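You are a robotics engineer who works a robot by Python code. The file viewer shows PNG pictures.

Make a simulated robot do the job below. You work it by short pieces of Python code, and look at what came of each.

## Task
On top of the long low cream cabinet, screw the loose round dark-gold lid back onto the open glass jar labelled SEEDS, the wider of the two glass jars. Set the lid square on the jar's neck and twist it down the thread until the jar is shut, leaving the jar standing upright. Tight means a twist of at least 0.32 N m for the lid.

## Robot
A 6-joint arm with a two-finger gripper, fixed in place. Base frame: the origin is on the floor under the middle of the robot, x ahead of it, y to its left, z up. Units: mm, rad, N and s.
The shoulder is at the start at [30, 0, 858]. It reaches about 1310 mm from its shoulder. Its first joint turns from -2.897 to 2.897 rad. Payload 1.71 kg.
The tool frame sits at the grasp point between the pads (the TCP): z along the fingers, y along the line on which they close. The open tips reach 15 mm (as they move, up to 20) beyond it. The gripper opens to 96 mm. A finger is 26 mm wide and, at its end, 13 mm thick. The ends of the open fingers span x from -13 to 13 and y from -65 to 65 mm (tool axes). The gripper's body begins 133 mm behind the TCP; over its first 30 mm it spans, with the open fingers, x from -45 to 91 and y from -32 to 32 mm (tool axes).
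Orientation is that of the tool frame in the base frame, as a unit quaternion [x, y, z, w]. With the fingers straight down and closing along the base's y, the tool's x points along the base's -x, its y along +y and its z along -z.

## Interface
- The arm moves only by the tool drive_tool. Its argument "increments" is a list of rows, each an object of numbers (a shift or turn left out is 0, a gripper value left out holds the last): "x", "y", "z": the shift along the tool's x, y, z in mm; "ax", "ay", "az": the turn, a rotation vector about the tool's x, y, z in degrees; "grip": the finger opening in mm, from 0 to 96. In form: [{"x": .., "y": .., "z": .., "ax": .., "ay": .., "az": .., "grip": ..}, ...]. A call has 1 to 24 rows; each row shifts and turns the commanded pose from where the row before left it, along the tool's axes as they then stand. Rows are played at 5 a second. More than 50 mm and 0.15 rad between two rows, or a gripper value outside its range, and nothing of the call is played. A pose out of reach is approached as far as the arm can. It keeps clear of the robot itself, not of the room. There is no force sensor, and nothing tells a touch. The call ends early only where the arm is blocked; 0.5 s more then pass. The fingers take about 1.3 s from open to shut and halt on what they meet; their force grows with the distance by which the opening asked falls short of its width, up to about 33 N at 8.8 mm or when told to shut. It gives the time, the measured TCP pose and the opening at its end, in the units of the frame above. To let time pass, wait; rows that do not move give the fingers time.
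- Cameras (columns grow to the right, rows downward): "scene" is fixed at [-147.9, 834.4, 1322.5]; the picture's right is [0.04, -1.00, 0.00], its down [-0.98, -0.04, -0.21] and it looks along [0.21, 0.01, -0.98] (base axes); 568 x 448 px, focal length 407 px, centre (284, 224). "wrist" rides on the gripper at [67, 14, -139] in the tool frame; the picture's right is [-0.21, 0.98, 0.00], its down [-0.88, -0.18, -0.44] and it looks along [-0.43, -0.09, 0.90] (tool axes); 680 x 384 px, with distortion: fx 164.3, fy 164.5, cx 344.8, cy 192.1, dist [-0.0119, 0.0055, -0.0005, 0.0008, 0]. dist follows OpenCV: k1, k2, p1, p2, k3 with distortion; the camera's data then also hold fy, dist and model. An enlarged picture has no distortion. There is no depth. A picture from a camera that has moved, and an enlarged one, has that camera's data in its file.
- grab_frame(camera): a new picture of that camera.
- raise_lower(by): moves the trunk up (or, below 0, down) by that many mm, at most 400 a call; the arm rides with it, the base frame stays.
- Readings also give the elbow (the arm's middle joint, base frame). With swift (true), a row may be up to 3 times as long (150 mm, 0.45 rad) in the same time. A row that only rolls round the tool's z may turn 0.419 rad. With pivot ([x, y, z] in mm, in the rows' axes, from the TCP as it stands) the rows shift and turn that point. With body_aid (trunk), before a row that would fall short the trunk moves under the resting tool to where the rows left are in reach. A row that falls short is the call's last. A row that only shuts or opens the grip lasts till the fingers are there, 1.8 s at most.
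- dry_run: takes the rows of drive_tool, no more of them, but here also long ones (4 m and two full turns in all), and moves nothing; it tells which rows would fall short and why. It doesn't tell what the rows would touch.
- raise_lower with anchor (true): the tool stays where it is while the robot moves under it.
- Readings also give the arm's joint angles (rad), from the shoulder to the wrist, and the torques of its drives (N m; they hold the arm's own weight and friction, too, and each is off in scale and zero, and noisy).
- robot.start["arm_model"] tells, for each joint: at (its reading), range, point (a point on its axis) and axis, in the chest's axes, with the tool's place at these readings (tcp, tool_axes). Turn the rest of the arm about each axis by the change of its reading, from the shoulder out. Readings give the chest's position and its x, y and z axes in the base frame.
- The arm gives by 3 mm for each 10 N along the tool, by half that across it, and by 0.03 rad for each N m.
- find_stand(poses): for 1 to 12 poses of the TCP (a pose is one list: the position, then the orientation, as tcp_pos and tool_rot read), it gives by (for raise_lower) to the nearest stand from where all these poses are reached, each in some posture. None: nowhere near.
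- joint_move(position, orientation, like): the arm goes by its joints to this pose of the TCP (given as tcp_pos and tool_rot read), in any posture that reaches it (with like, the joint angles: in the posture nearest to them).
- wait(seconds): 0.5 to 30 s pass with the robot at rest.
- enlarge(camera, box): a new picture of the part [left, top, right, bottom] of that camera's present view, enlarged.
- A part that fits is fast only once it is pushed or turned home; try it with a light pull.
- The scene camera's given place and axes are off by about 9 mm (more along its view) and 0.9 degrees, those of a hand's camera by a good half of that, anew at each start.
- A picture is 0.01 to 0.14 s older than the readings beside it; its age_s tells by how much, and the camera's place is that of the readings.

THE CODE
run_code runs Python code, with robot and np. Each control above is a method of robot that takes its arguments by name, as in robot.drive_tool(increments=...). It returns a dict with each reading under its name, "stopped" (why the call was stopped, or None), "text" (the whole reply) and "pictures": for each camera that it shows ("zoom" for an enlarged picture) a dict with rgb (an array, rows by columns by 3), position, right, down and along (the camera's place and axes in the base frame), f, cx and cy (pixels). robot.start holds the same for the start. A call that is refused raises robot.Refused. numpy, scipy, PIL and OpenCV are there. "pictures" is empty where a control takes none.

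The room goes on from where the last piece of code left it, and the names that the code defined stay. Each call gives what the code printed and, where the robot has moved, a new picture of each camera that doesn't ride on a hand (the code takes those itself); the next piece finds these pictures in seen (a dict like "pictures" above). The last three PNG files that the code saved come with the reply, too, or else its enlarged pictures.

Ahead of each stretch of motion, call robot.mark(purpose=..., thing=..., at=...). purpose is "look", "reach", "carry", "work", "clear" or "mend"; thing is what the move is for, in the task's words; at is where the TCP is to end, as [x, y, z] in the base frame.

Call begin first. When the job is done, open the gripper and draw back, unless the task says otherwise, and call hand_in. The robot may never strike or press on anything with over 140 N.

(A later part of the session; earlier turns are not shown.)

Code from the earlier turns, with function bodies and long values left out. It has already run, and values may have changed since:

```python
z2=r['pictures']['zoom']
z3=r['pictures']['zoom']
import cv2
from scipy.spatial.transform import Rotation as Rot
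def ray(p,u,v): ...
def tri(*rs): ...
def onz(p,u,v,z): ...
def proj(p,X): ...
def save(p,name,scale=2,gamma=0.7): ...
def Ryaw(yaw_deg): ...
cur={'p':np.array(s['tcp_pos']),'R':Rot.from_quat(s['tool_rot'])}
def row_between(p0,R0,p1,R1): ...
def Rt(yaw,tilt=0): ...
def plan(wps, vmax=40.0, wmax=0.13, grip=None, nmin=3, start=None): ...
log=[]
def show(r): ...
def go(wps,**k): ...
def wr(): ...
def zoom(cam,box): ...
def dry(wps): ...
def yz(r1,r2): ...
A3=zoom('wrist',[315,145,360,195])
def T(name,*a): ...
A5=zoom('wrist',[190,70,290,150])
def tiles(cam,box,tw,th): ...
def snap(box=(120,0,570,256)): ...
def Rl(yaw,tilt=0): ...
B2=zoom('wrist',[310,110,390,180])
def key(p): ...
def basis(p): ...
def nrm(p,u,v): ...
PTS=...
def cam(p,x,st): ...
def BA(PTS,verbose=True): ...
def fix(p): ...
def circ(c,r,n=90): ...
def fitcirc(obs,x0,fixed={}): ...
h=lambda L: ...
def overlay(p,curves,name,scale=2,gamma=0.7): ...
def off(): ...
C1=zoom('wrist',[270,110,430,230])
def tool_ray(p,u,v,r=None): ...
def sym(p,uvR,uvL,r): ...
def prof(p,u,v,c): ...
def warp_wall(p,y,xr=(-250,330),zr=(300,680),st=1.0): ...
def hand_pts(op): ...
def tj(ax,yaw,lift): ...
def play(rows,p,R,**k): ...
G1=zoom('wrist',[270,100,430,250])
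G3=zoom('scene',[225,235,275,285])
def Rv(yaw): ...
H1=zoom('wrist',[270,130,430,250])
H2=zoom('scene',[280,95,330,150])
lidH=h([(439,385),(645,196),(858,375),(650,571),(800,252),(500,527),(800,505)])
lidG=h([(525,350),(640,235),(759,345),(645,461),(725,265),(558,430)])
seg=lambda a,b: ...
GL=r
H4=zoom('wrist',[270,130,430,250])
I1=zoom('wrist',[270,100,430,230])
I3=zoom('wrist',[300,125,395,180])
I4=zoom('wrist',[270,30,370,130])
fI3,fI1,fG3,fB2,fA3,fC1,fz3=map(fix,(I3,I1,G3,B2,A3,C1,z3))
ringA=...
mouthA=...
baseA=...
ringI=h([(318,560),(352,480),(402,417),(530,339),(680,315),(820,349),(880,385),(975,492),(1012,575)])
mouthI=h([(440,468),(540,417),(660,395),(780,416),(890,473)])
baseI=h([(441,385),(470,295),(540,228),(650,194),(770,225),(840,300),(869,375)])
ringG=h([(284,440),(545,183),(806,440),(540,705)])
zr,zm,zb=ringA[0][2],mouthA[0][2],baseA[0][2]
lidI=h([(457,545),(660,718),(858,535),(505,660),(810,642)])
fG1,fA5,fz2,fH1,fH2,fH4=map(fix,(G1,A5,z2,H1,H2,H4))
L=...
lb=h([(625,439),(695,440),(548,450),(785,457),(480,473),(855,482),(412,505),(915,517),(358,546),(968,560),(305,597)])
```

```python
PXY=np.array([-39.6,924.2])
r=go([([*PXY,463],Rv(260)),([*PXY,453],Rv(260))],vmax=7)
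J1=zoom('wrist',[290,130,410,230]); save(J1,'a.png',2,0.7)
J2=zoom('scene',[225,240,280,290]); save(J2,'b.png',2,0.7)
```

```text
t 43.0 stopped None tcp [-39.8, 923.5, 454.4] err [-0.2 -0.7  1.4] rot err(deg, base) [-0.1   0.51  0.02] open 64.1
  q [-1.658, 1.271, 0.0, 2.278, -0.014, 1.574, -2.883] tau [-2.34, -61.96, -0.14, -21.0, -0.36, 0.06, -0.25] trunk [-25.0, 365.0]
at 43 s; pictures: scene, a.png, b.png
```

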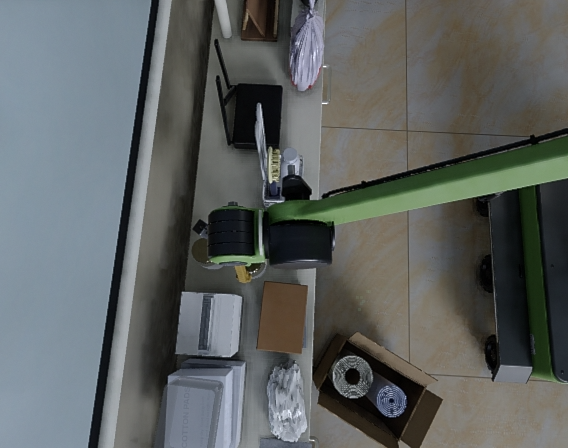

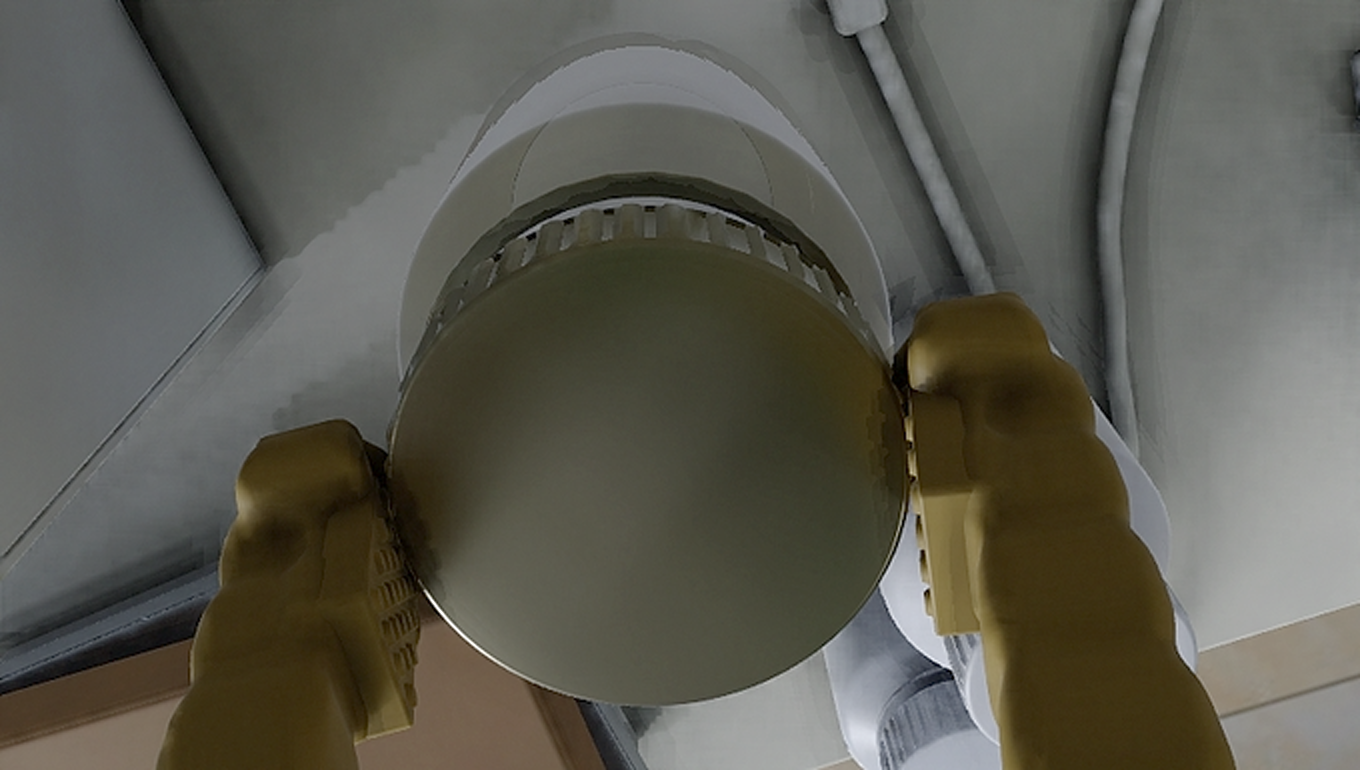

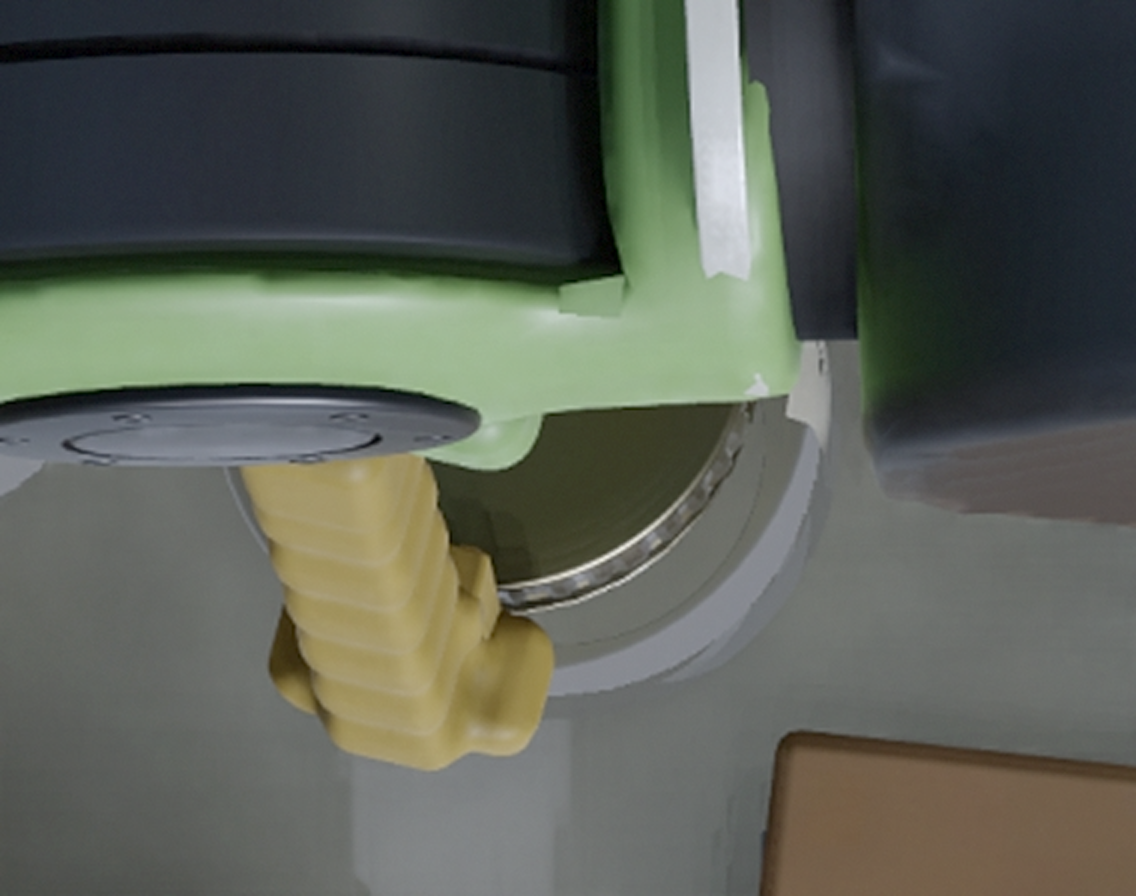

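```python
fJ1=fix(J1); r=log[-1]
rg=h([(448,280),(478,240),(520,206),(570,183),(660,173),(715,182),(770,206),(820,245),(848,285)])
print('ring',fitcirc([(fJ1,rg)],[-41,924,zr,32.1],{2:zr}),fitcirc([(fJ1,rg)],[-41,924,zr,32.1],{2:zr,3:31.6}))
print('base',fitcirc([(fJ1,h([(514,195),(525,155),(550,120),(640,82),(738,120),(765,160),(773,200)]))],[-41,924,zb,27.3],{2:zb}))
lt=h([(389,470),(650,706),(908,470),(445,620),(860,610),(655,238)])
print('lid top',fitcirc([(fJ1,lt)],[-41,924,r['tcp_pos'][2]-5.3,31.8],{2:r['tcp_pos'][2]-5.3}))
r=go([([*PXY,447.5],Rv(260))],vmax=4)
J3=zoom('wrist',[290,130,410,230]); save(J3,'a.png',2,0.7)
```

```text
ring (array([-40.1, 924.4, 422.4,  32.1]), 0.09) (array([-39.9, 924.9, 422.4,  31.6]), 0.14)
base (array([-39.9, 924.5, 324.7,  27.5]), 0.13)
lid top (array([-40.4, 923.1, 449.1,  32. ]), 0.16)
t 44.1 stopped None tcp [-39.0, 924.2, 447.6] err [0.6 0.  0.1] rot err(deg, base) [-0.1   0.51  0.02] open 64.1
  q [-1.656, 1.281, 0.0, 2.281, -0.014, 1.574, -2.883] tau [-2.07, -61.83, 0.02, -20.13, -0.26, 0.03, -0.3] trunk [-25.0, 365.0]
at 44 s; pictures: scene, a.png
```

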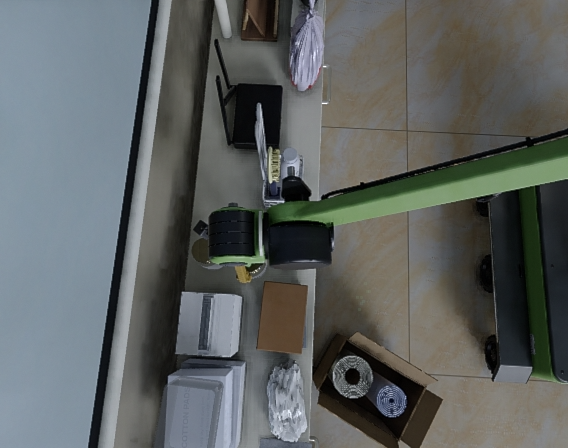

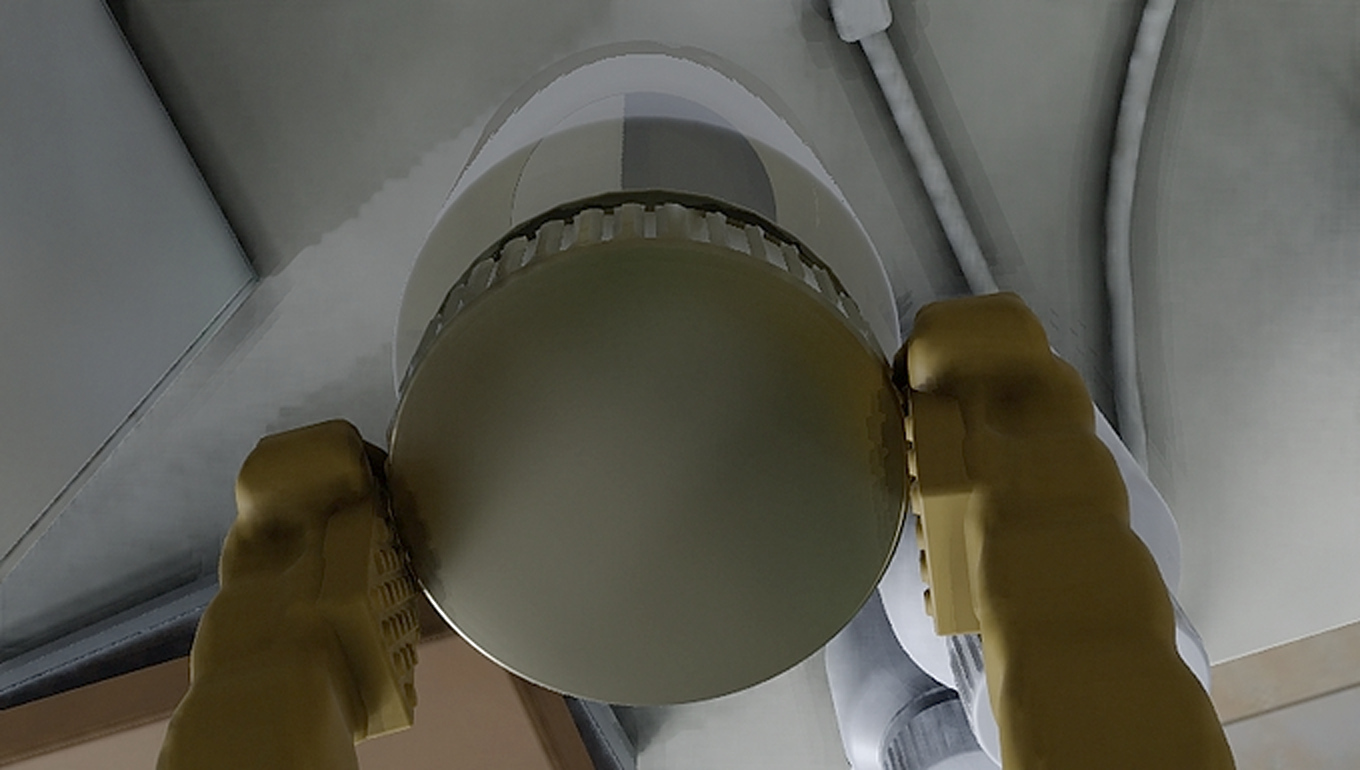

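```python
r=go([([*PXY,444.8],Rv(260))],vmax=4,nmin=2)
J4=zoom('wrist',[290,130,410,230]); save(J4,'a.png',2,0.7)
```

```text
t 44.9 stopped None tcp [-39.1, 924.2, 447.6] err [0.5 0.  2.8] rot err(deg, base) [-0.1   0.51  0.02] open 64.1
  q [-1.656, 1.281, 0.0, 2.281, -0.014, 1.574, -2.883] tau [-3.74, -57.19, 0.35, -17.46, 0.09, -0.04, -0.26] trunk [-25.0, 365.0]
at 45 s; pictures: scene, a.png
```

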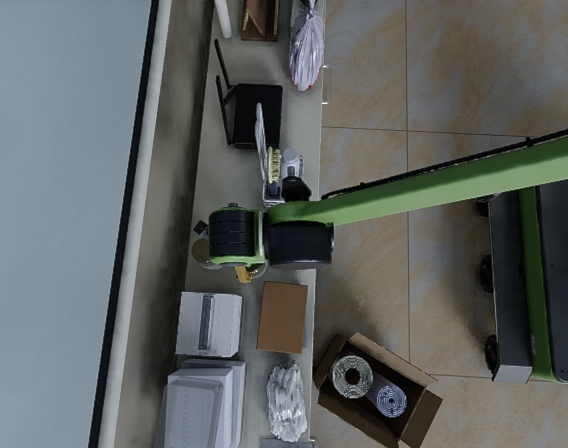

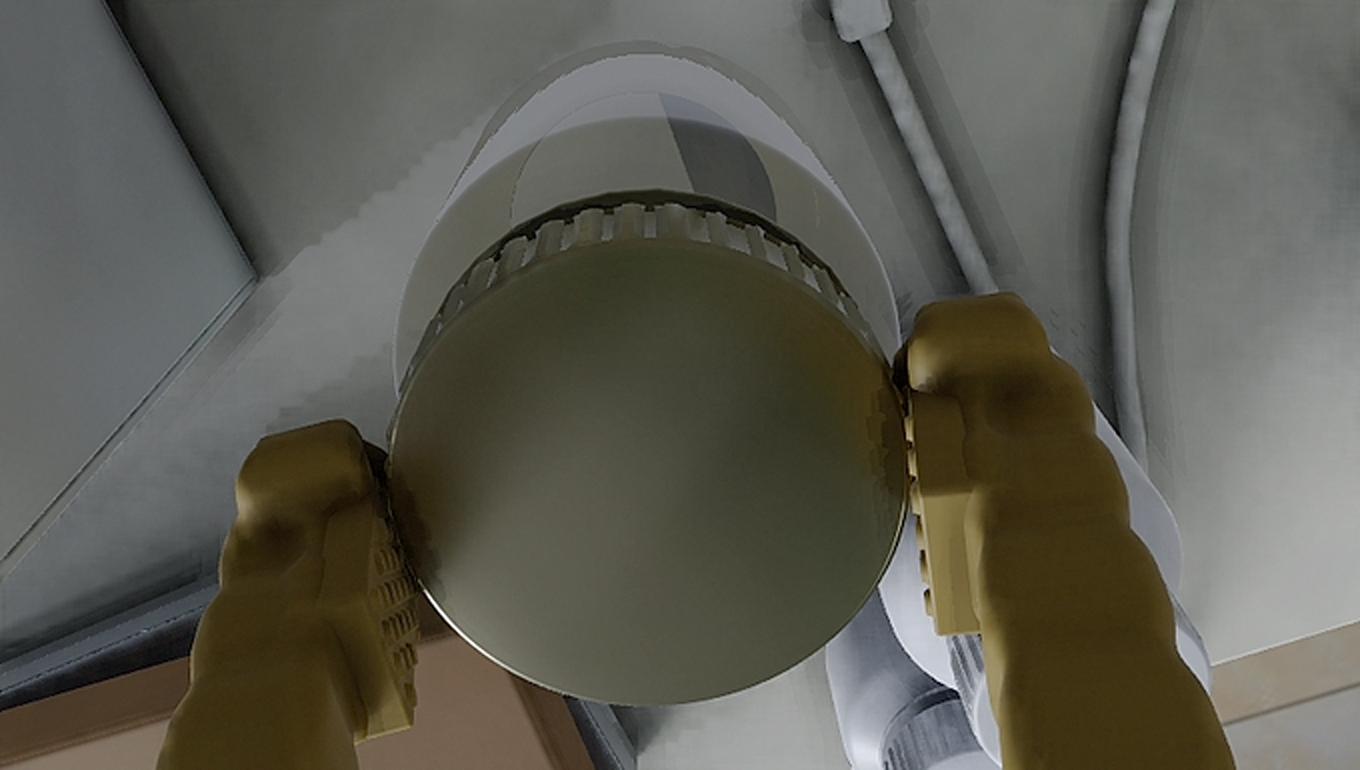

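```python
def tool_rows(rows):
    p,R=cur['p'].copy(),cur['R']
    for w_ in rows:
        p=p+R.apply([w_.get('x',0),w_.get('y',0),w_.get('z',0)]); R=R*Rot.from_rotvec(np.radians([w_.get('ax',0),w_.get('ay',0),w_.get('az',0)]))
    return play(rows,p,R)
robot.mark(purpose='work',thing='lid on the glass jar labelled SEEDS',at=[-40,924,444])
rows=[{'z':1.2,'az':4},{'z':1.2,'az':8}]+[{'az':14}]*10+[{'az':8},{'az':4}]
r=tool_rows(rows)
K1=zoom('wrist',[290,115,410,230]); save(K1,'a.png',2,0.7)
K2=zoom('scene',[225,240,280,290]); save(K2,'b.png',2,0.7)
```

```text
t 48.1 stopped None tcp [-38.7, 924.0, 446.5] err [ 0.9 -0.2  4.1] rot err(deg, base) [-0.03  0.25  0.49] open 64.1
  q [-1.658, 1.285, 0.0, 2.283, -0.017, 1.574, -0.024] tau [-2.46, -58.72, -0.1, -17.81, 0.09, -0.02, -0.24] trunk [-25.0, 365.0]
at 48 s; pictures: scene, a.png, b.png
```

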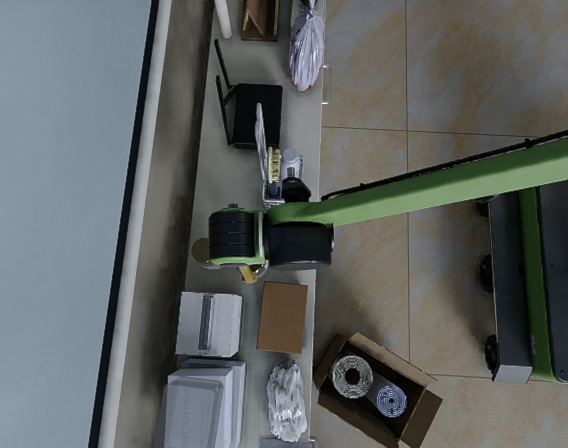

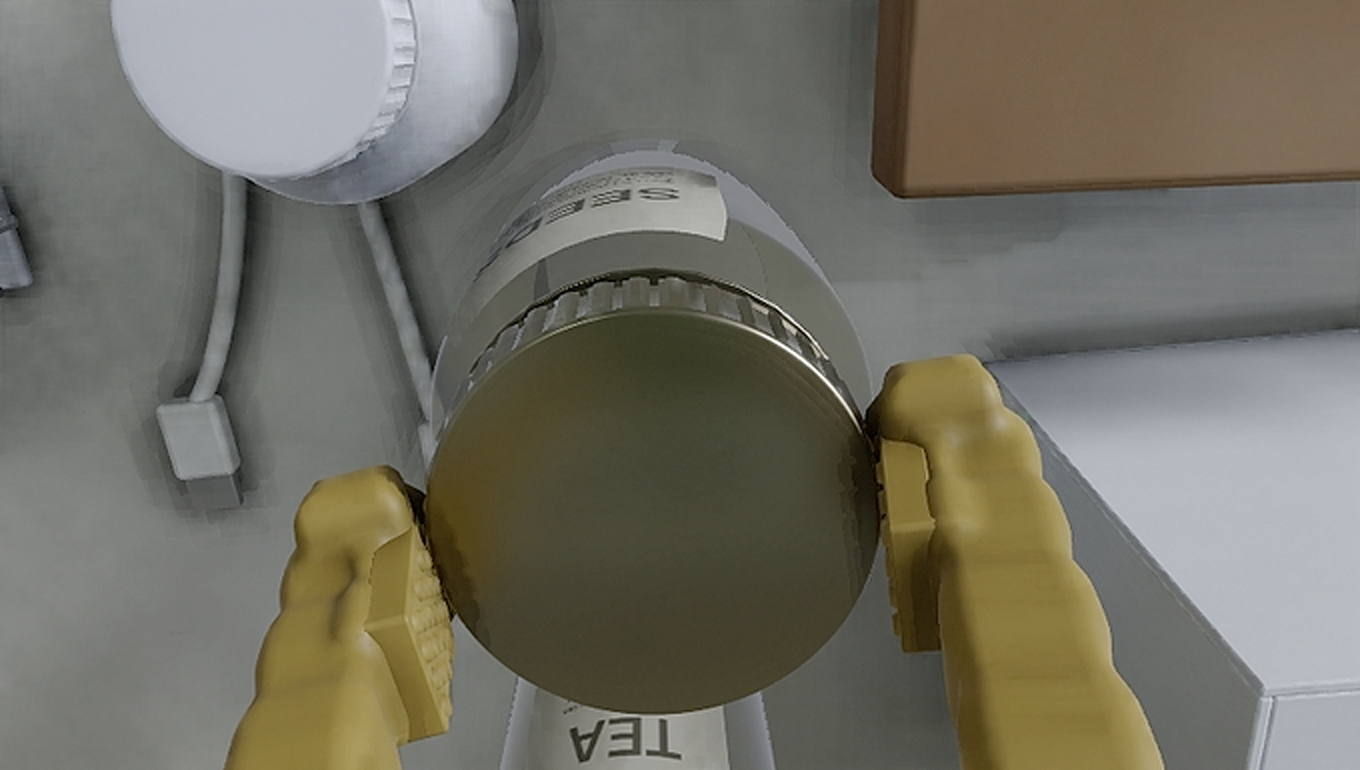

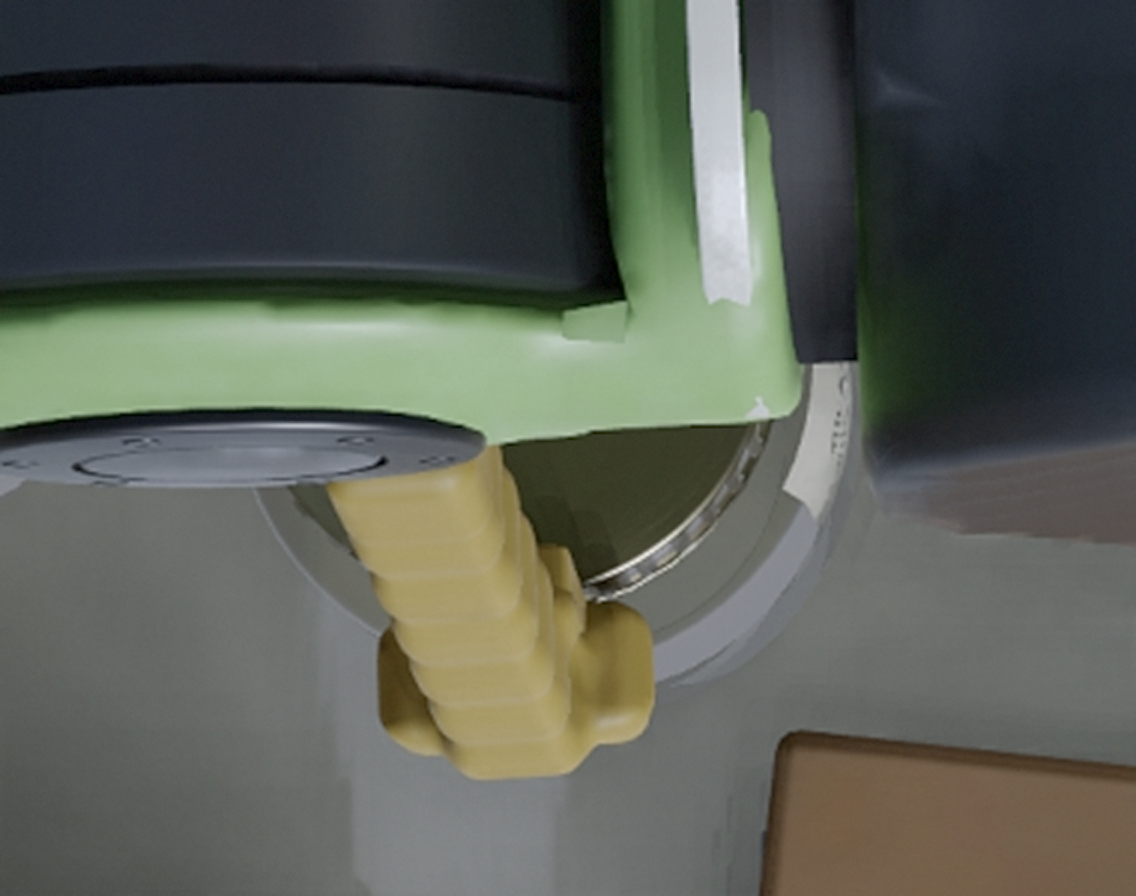

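```python
fJ2,fK2,fK1=map(fix,(J2,K2,K1))
ZL=411.3
def edge_pts(p,c,r,z,angs,pol,half=2.5):
    # strongest radial edge near a predicted circle
    g=cv2.GaussianBlur(cv2.cvtColor(p['rgb'],cv2.COLOR_RGB2GRAY).astype(np.float32),(0,0),0.8); out=[]
    for a in np.radians(angs):
        rs=np.linspace(r-half,r+half,51); P3=np.stack([c[0]+rs*np.cos(a),c[1]+rs*np.sin(a),np.full(51,z)],1); q=proj(p,P3).astype(np.float32)
        v=cv2.remap(g,q[None,:,0],q[None,:,1],cv2.INTER_LINEAR)[0]; d=np.gradient(v)*pol; out.append(tuple(q[np.argmax(d)]))
    return out
print('label G3',onz(fG3,831/2,505/2,ZL),'J2',onz(fJ2,787/2,415/2,ZL),'K2',onz(fK2,783/2,491/2,ZL),'K1',onz(fK1,724/2,241/2,ZL))
print('shoulder J2',fitcirc([(fJ2,h([(228,478),(268,552),(560,665),(680,615),(770,510)]))],[-41,923,408,37.5],{2:408,3:37.5}))
print('shoulder K2',fitcirc([(fK2,h([(258,500),(310,578),(378,633),(660,640),(740,585),(790,505)]))],[-41,923,408,37.5],{2:408,3:37.5}))
print('base K1',fitcirc([(fK1,h([(764,285),(757,250),(730,215),(535,295),(541,262)]))],[-41,921,zb,27.4],{2:zb,3:27.4}))
z_=log[-1]['tcp_pos'][2]-5.3
print('lid K1',fitcirc([(fK1,h([(427,510),(655,713),(878,510),(655,309),(480,640),(830,640),(800,360)]))],[-41,921,z_,32],{2:z_}))
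# lid centre in the tool frame, from the picture alone (mount offset as fitted)
for nm,p,pts,r_ in (('J1',fJ1,lt,log[-4]),('K1',fK1,h([(427,510),(655,713),(878,510),(655,309),(480,640),(830,640),(800,360)]),log[-1])):
    z_=r_['tcp_pos'][2]-5.3; c=fitcirc([(p,pts)],[-41,921,z_,32],{2:z_})[0]
    print(nm,r_['tcp_pos'],c,np.round(Rot.from_quat(r_['tool_rot']).inv().apply(c[:3]-r_['tcp_pos']),1))
```

```text
label G3 [-45.81535245 888.460219   411.3       ] J2 [-45.76026311 888.36386086 411.3       ] K2 [-55.2331945  888.26069697 411.3       ] K1 [-52.81896989 889.26190732 411.3       ]
shoulder J2 (array([-41.5, 923.7, 408. ,  37.5]), 0.12)
shoulder K2 (array([-41.4, 921.1, 408. ,  37.5]), 0.3)
base K1 (array([-38.6, 921.7, 324.7,  27.4]), 0.2)
lid K1 (array([-38.8, 922.4, 441.2,  32. ]), 0.18)
J1 [-39.8, 923.5, 454.4] [-40.4 923.1 449.1  32. ] [-0.5 -0.5  5.3]
K1 [-38.7, 924.0, 446.5] [-38.8 922.4 441.2  32. ] [1.6 0.3 5.3]
at 48 s; pictures: none, as the robot has not moved
```

```python
PIV=np.array([1.3,0,0])
def screw(steps):
    rows=[];p,R=cur['p'].copy(),cur['R']
    for az,dz in steps:
        R1=R*Rot.from_rotvec([0,0,np.radians(az)]); p1=p+R.apply(PIV)-R1.apply(PIV)+np.array([0,0,-dz])
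        rows.append(row_between(p,R,p1,R1)); p,R=p1,R1
    return play(rows,p,R)
r=screw([(2,2.5),(5,2.0),(8,1.0)]+[(8,0.15)]*8+[(5,0),(2,0)])
L1=zoom('wrist',[290,115,410,230]); save(L1,'a.png',2,0.7)
L2=zoom('scene',[225,240,280,290]); save(L2,'b.png',2,0.7)
```

```text
t 50.9 stopped None tcp [-38.9, 922.6, 446.0] err [-0.7 -0.5 10.3] rot err(deg, base) [0.05 0.33 0.55] open 64.1
  q [-1.656, 1.286, 0.0, 2.286, -0.016, 1.573, 1.471] tau [-0.89, -50.88, -0.06, -12.02, -0.72, -0.08, -0.32] trunk [-25.0, 365.0]
at 51 s; pictures: scene, a.png, b.png
```

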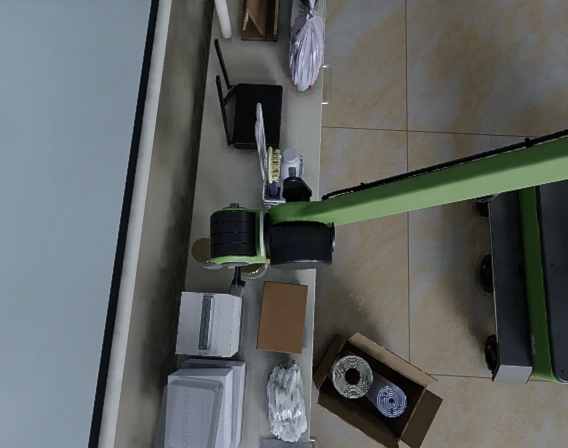

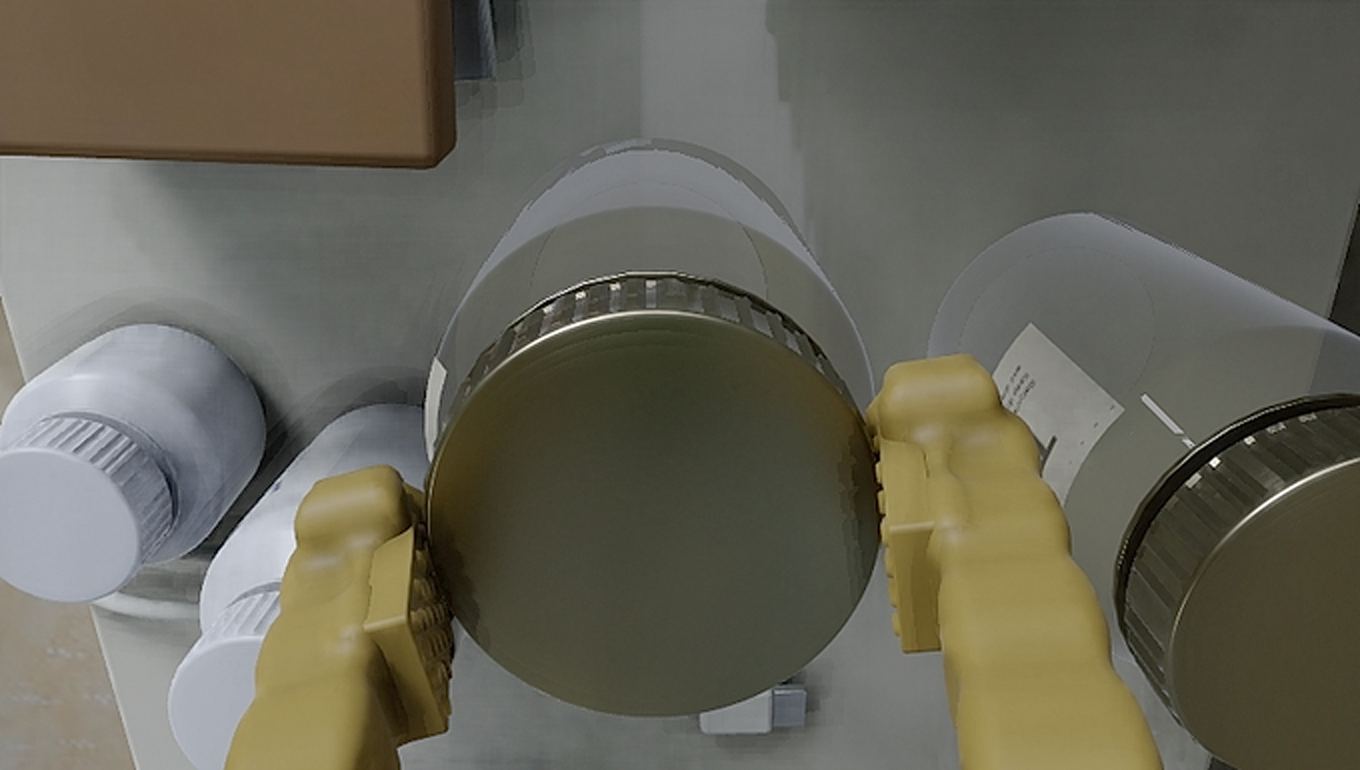

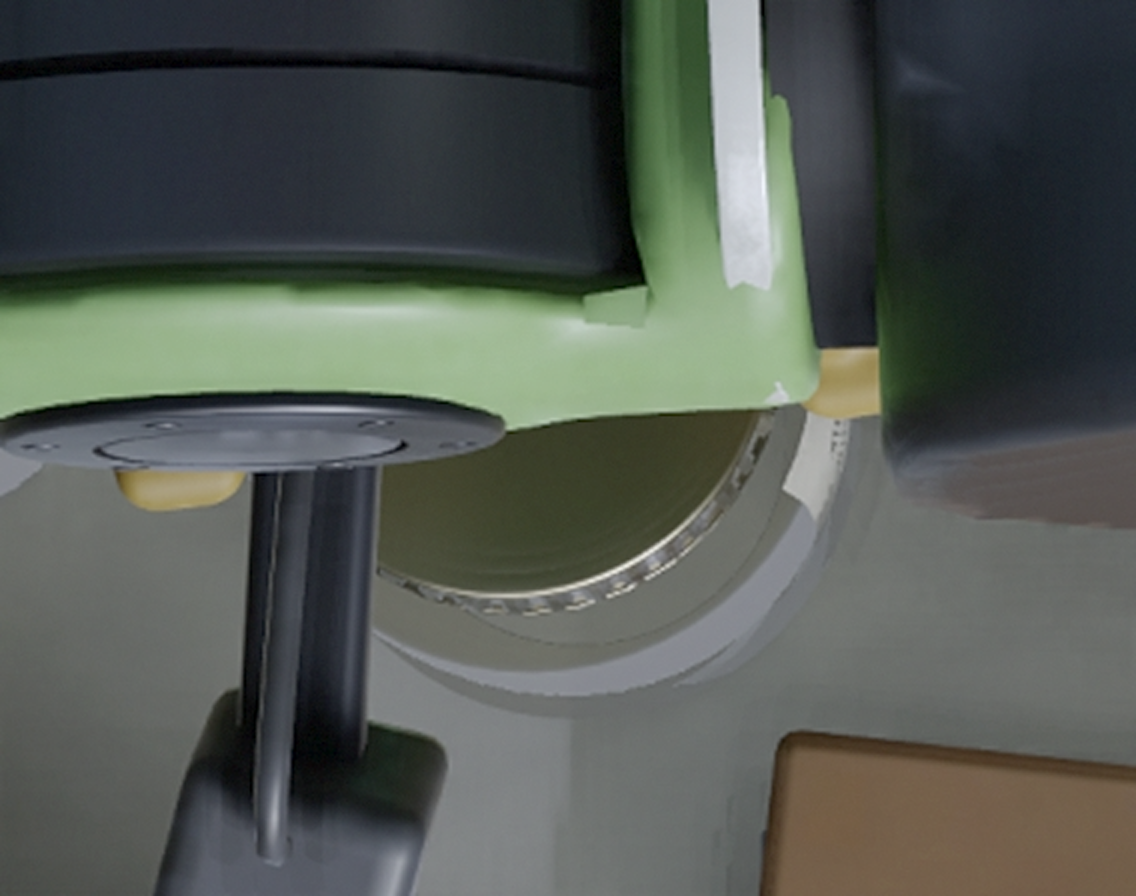

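```python
r=screw([(3,1.5),(7,1.5),(8,0.5),(8,0.2),(8,0),(7,0),(3,0)])
M1=zoom('wrist',[290,115,410,230]); save(M1,'a.png',2,0.7)
M2=zoom('scene',[225,240,280,290]); save(M2,'b.png',2,0.7)
```

```text
t 52.5 stopped None tcp [-37.9, 920.4, 441.4] err [ 0.5 -1.8  9.4] rot err(deg, base) [0.16 0.3  0.39] open 64.1
  q [-1.656, 1.286, 0.0, 2.293, -0.014, 1.571, 2.239] tau [-1.87, -48.46, 0.09, -12.58, 0.12, -0.58, -0.13] trunk [-25.0, 365.0]
at 53 s; pictures: scene, a.png, b.png
```

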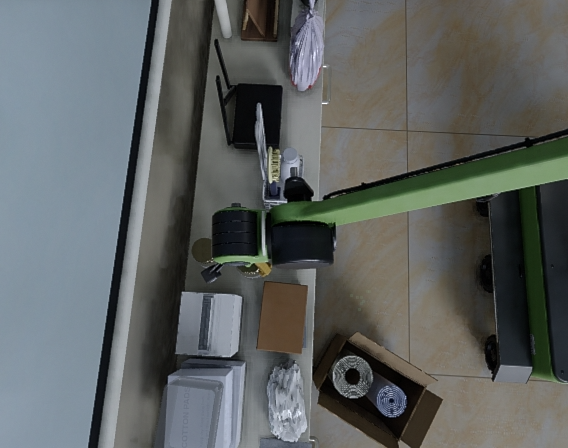

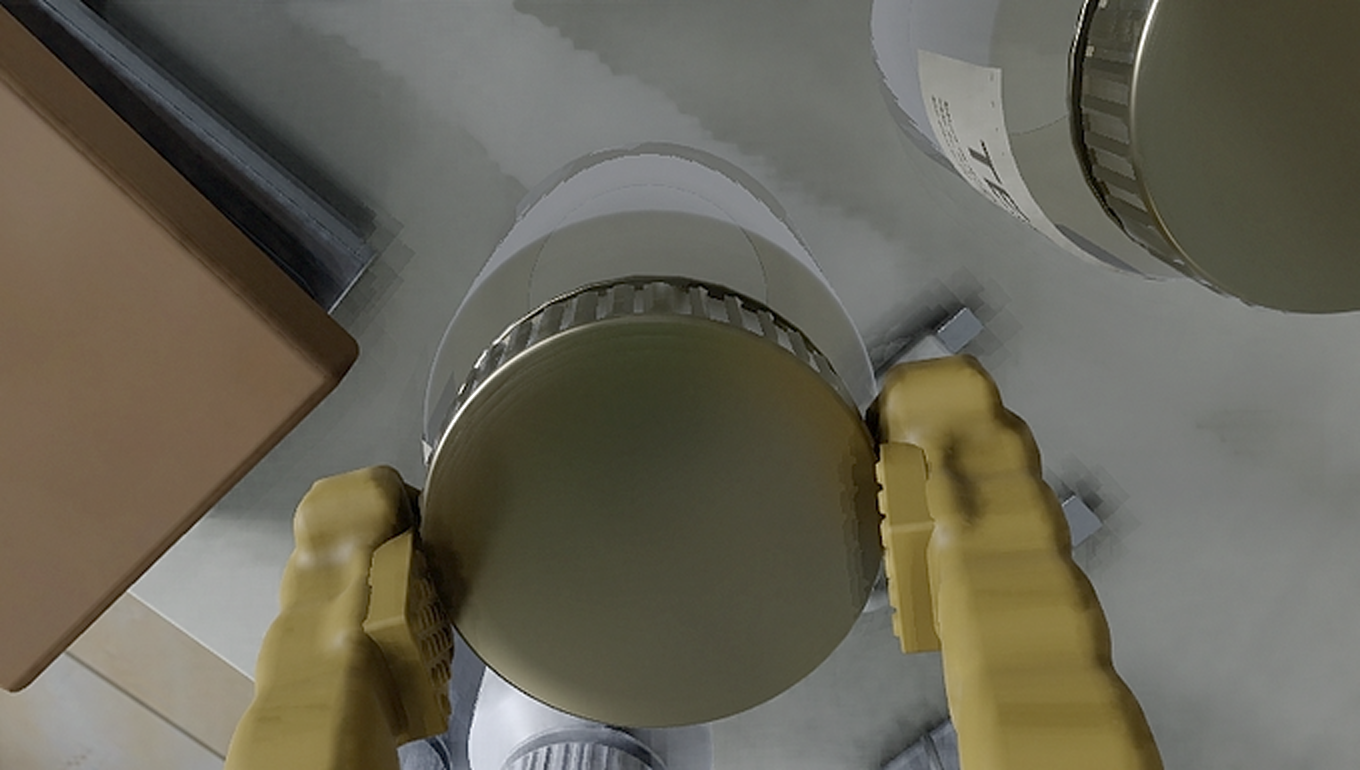

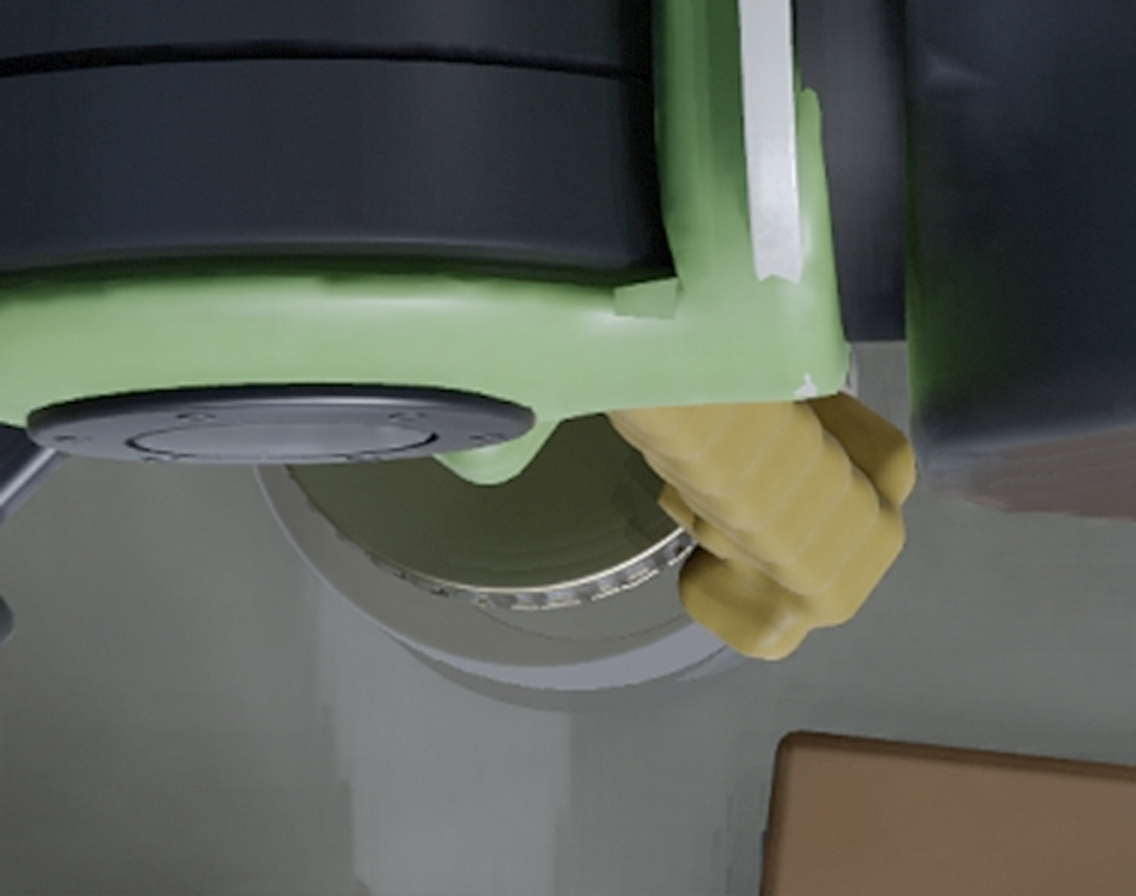

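```python
g=robot.grab_frame(camera='wrist'); print([k for k in g]); print(g['text'])
def lab(p,uv,r_):
    f=fix(p); z_=r_['tcp_pos'][2]
    X=onz(f,uv[0]/2,uv[1]/2,ZL); return X
fL1,fM1=fix(L1),fix(M1)
cL=fitcirc([(fL1,h([(530,288),(537,255),(555,228),(650,182),(740,225),(760,255),(767,290)]))],[-41,921,zb,27.4],{2:zb})[0]
cM=fitcirc([(fM1,h([(528,305),(532,270),(548,240),(650,184),(740,225),(761,260),(767,298)]))],[-41,921,zb,27.4],{2:zb})[0]
for c,X in((cL,onz(fL1,447/2,372/2,ZL)),(cM,onz(fM1,434/2,450/2,ZL))):
    d=X[:2]-c[:2]; print(c,X,np.linalg.norm(d),np.degrees(np.arctan2(d[1],d[0]))%360)
print('j7 free',[l['joint torques'][6] for l in log[:-4]], np.mean([l['joint torques'][6] for l in log[:-4]]), np.std([l['joint torques'][6] for l in log[:-4]]))
save(zoom('wrist',[295,150,335,200]),'a.png',2,0.7)
```

```text
['stopped', 'text', 'taken', 'pictures']
taken
[-40.1 921.5 324.7  27.9] [-54.26263812 889.57626037 411.3       ] 34.92428196301735 246.0760257003514
[-40.3 920.9 324.7  27.8] [-65.63965342 896.90441252 411.3       ] 34.898227087998784 223.4394469216639
j7 free [-0.27, -0.21, -0.25, -0.2, -0.25, -0.28, -0.34, -0.22, -0.29, -0.24, -0.23, -0.24, -0.3, -0.31, -0.24, -0.32, -0.3, -0.25, -0.28, -0.28, -0.25, -0.3] -0.26590909090909093 0.03626406823052399
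at 53 s; pictures: a.png
```

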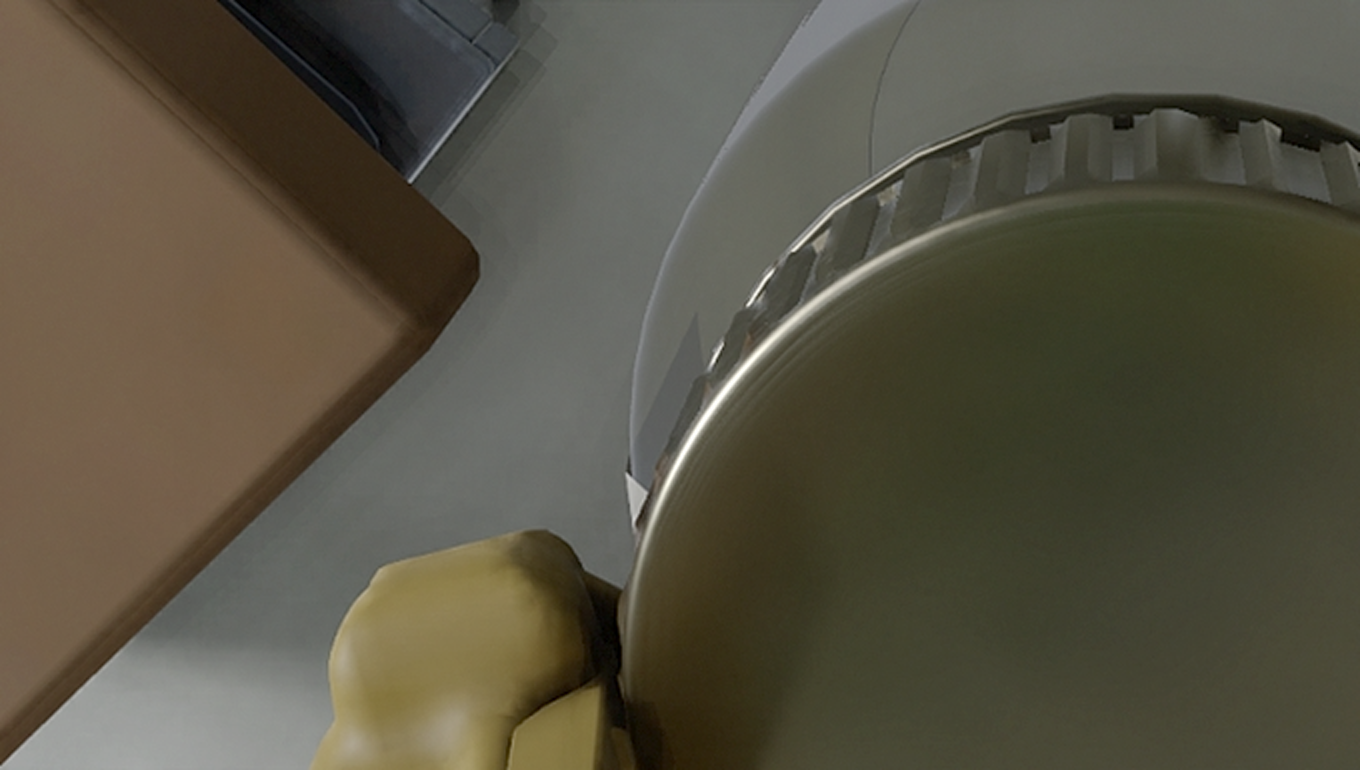

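```python
T0=-0.266
def brief(r):
    t=r['joint torques']; print('   twist %.2f  press ~%.0f / %.0f N'%(t[6]-T0,(t[1]+61.9)/0.5,(t[3]+20.8)/0.42))
ZB=[295,130,395,230]
N0=zoom('wrist',ZB); save(N0,'a.png',2,0.7)
r=screw([(0,2.0),(0,2.0),(1.5,0.5),(1.5,0)]); brief(r)
r=screw([(1.0,0)]); brief(r)
N1=zoom('wrist',ZB); save(N1,'b.png',2,0.7)
```

```text
t 53.7 stopped None tcp [-38.9, 920.5, 442.1] err [-0.5 -1.6 14.6] rot err(deg, base) [0.3  0.   0.42] open 65.0
  q [-1.658, 1.29, 0.0, 2.297, -0.021, 1.569, 2.295] tau [-2.24, -44.3, -0.21, -7.76, 0.23, -0.33, -0.15] trunk [-25.0, 365.0]
   twist 0.12  press ~35 / 31 N
t 54.2 stopped None tcp [-38.9, 920.5, 442.1] err [-0.5 -1.6 14.6] rot err(deg, base) [0.3  0.   0.91] open 65.0
  q [-1.658, 1.29, 0.0, 2.297, -0.021, 1.569, 2.306] tau [-2.5, -44.23, -0.2, -8.24, 0.08, -0.08, -0.03] trunk [-25.0, 365.0]
   twist 0.24  press ~35 / 30 N
at 54 s; pictures: scene, a.png, b.png
```

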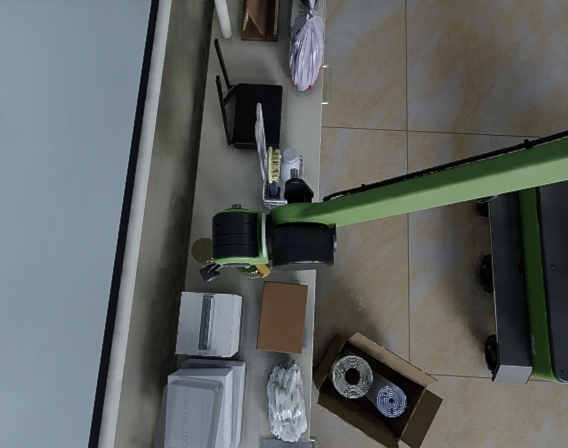

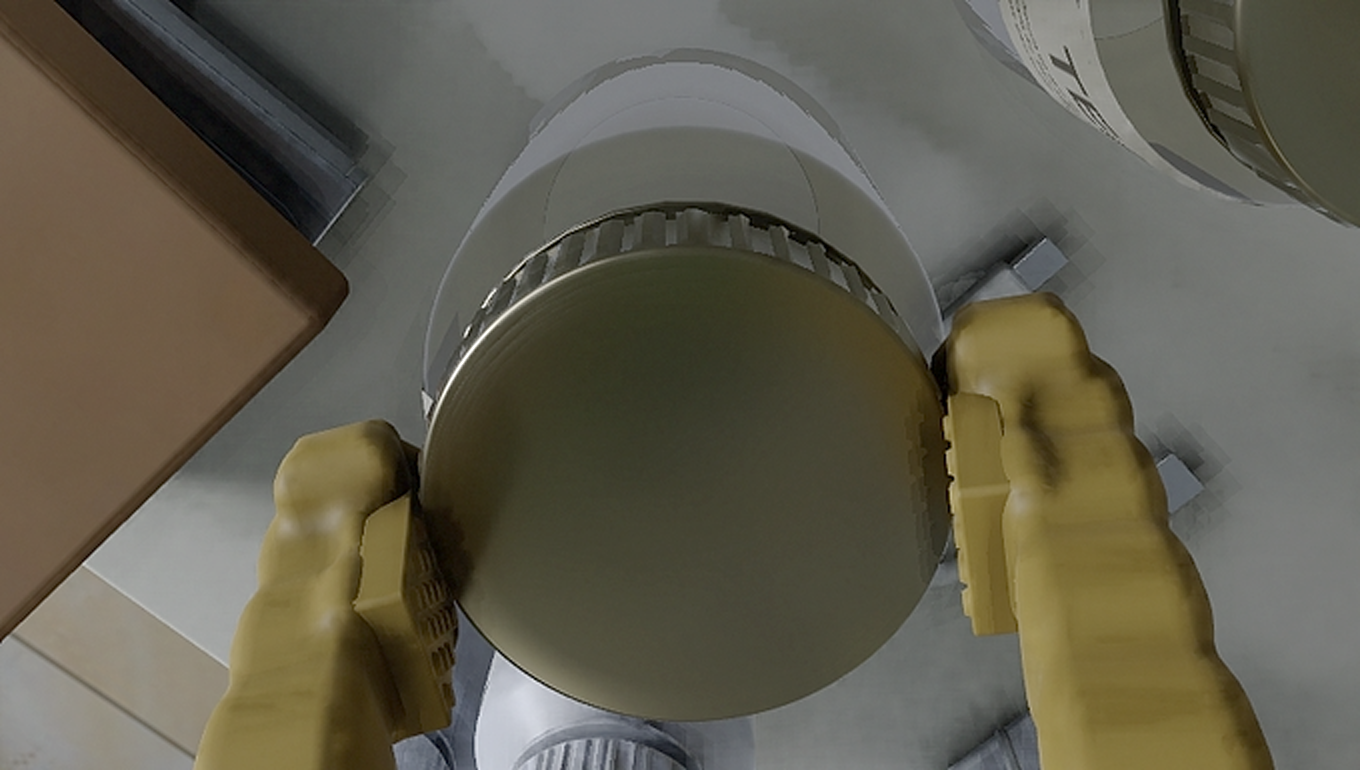

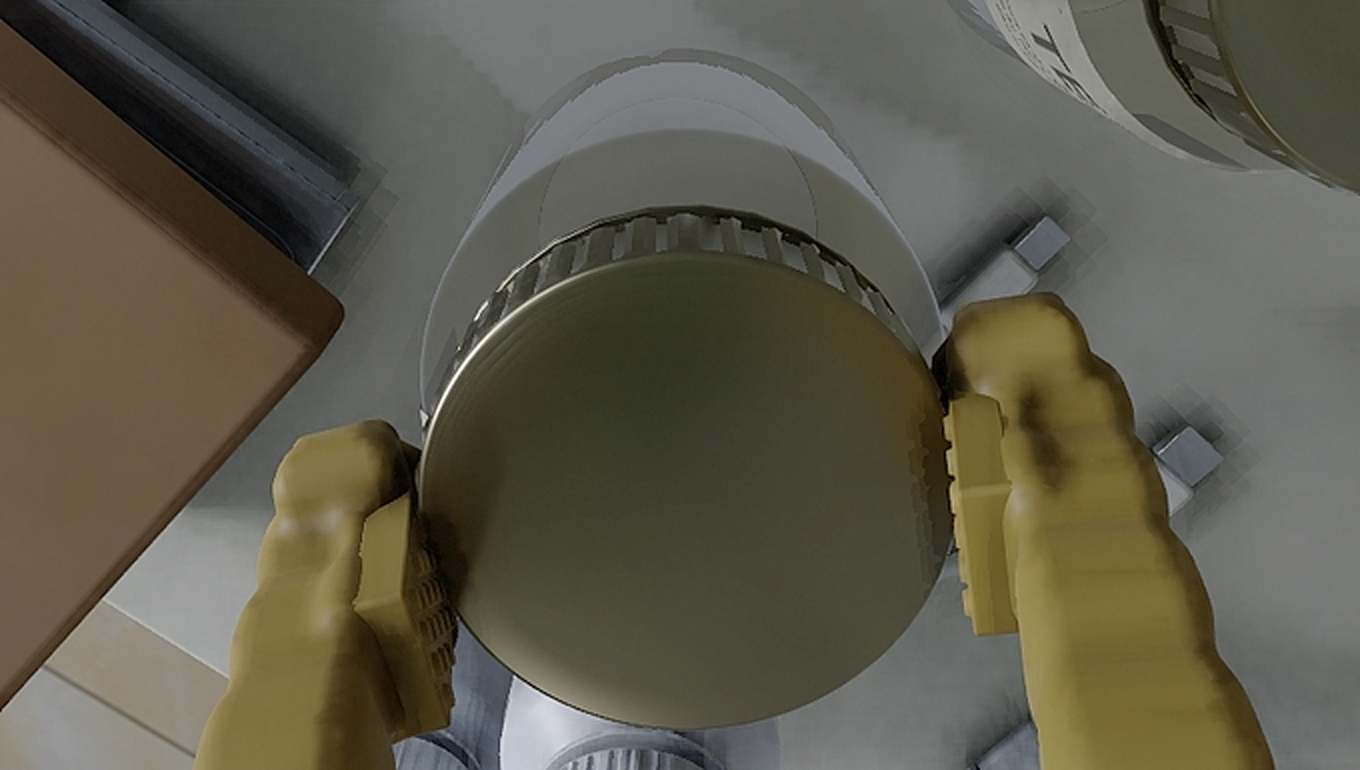

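```python
for k in range(3):
    r=screw([(1.5,0)]); brief(r)
N2=zoom('wrist',ZB); save(N2,'b.png',2,0.7)
```

```text
t 54.6 stopped None tcp [-38.9, 920.4, 442.1] err [-0.5 -1.7 14.6] rot err(deg, base) [0.44 0.07 0.82] open 65.0
  q [-1.658, 1.29, 0.0, 2.297, -0.021, 1.569, 2.332] tau [-2.85, -44.3, -0.35, -8.86, 0.18, -0.26, -0.03] trunk [-25.0, 365.0]
   twist 0.24  press ~35 / 28 N
t 55.0 stopped None tcp [-38.8, 920.4, 442.1] err [-0.3 -1.7 14.6] rot err(deg, base) [ 0.4  -0.04  0.87] open 65.0
  q [-1.656, 1.29, 0.0, 2.297, -0.019, 1.569, 2.356] tau [-0.88, -44.98, 0.24, -8.13, -0.51, -0.11, -0.05] trunk [-25.0, 365.0]
   twist 0.22  press ~34 / 30 N
t 55.4 stopped None tcp [-38.8, 920.5, 442.1] err [-0.3 -1.5 14.6] rot err(deg, base) [0.26 0.25 0.92] open 65.0
  q [-1.656, 1.288, 0.0, 2.297, -0.017, 1.567, 2.382] tau [-0.63, -45.54, 0.16, -8.84, -0.7, -0.26, -0.04] trunk [-25.0, 365.0]
   twist 0.23  press ~33 / 28 N
at 55 s; pictures: scene, b.png
```

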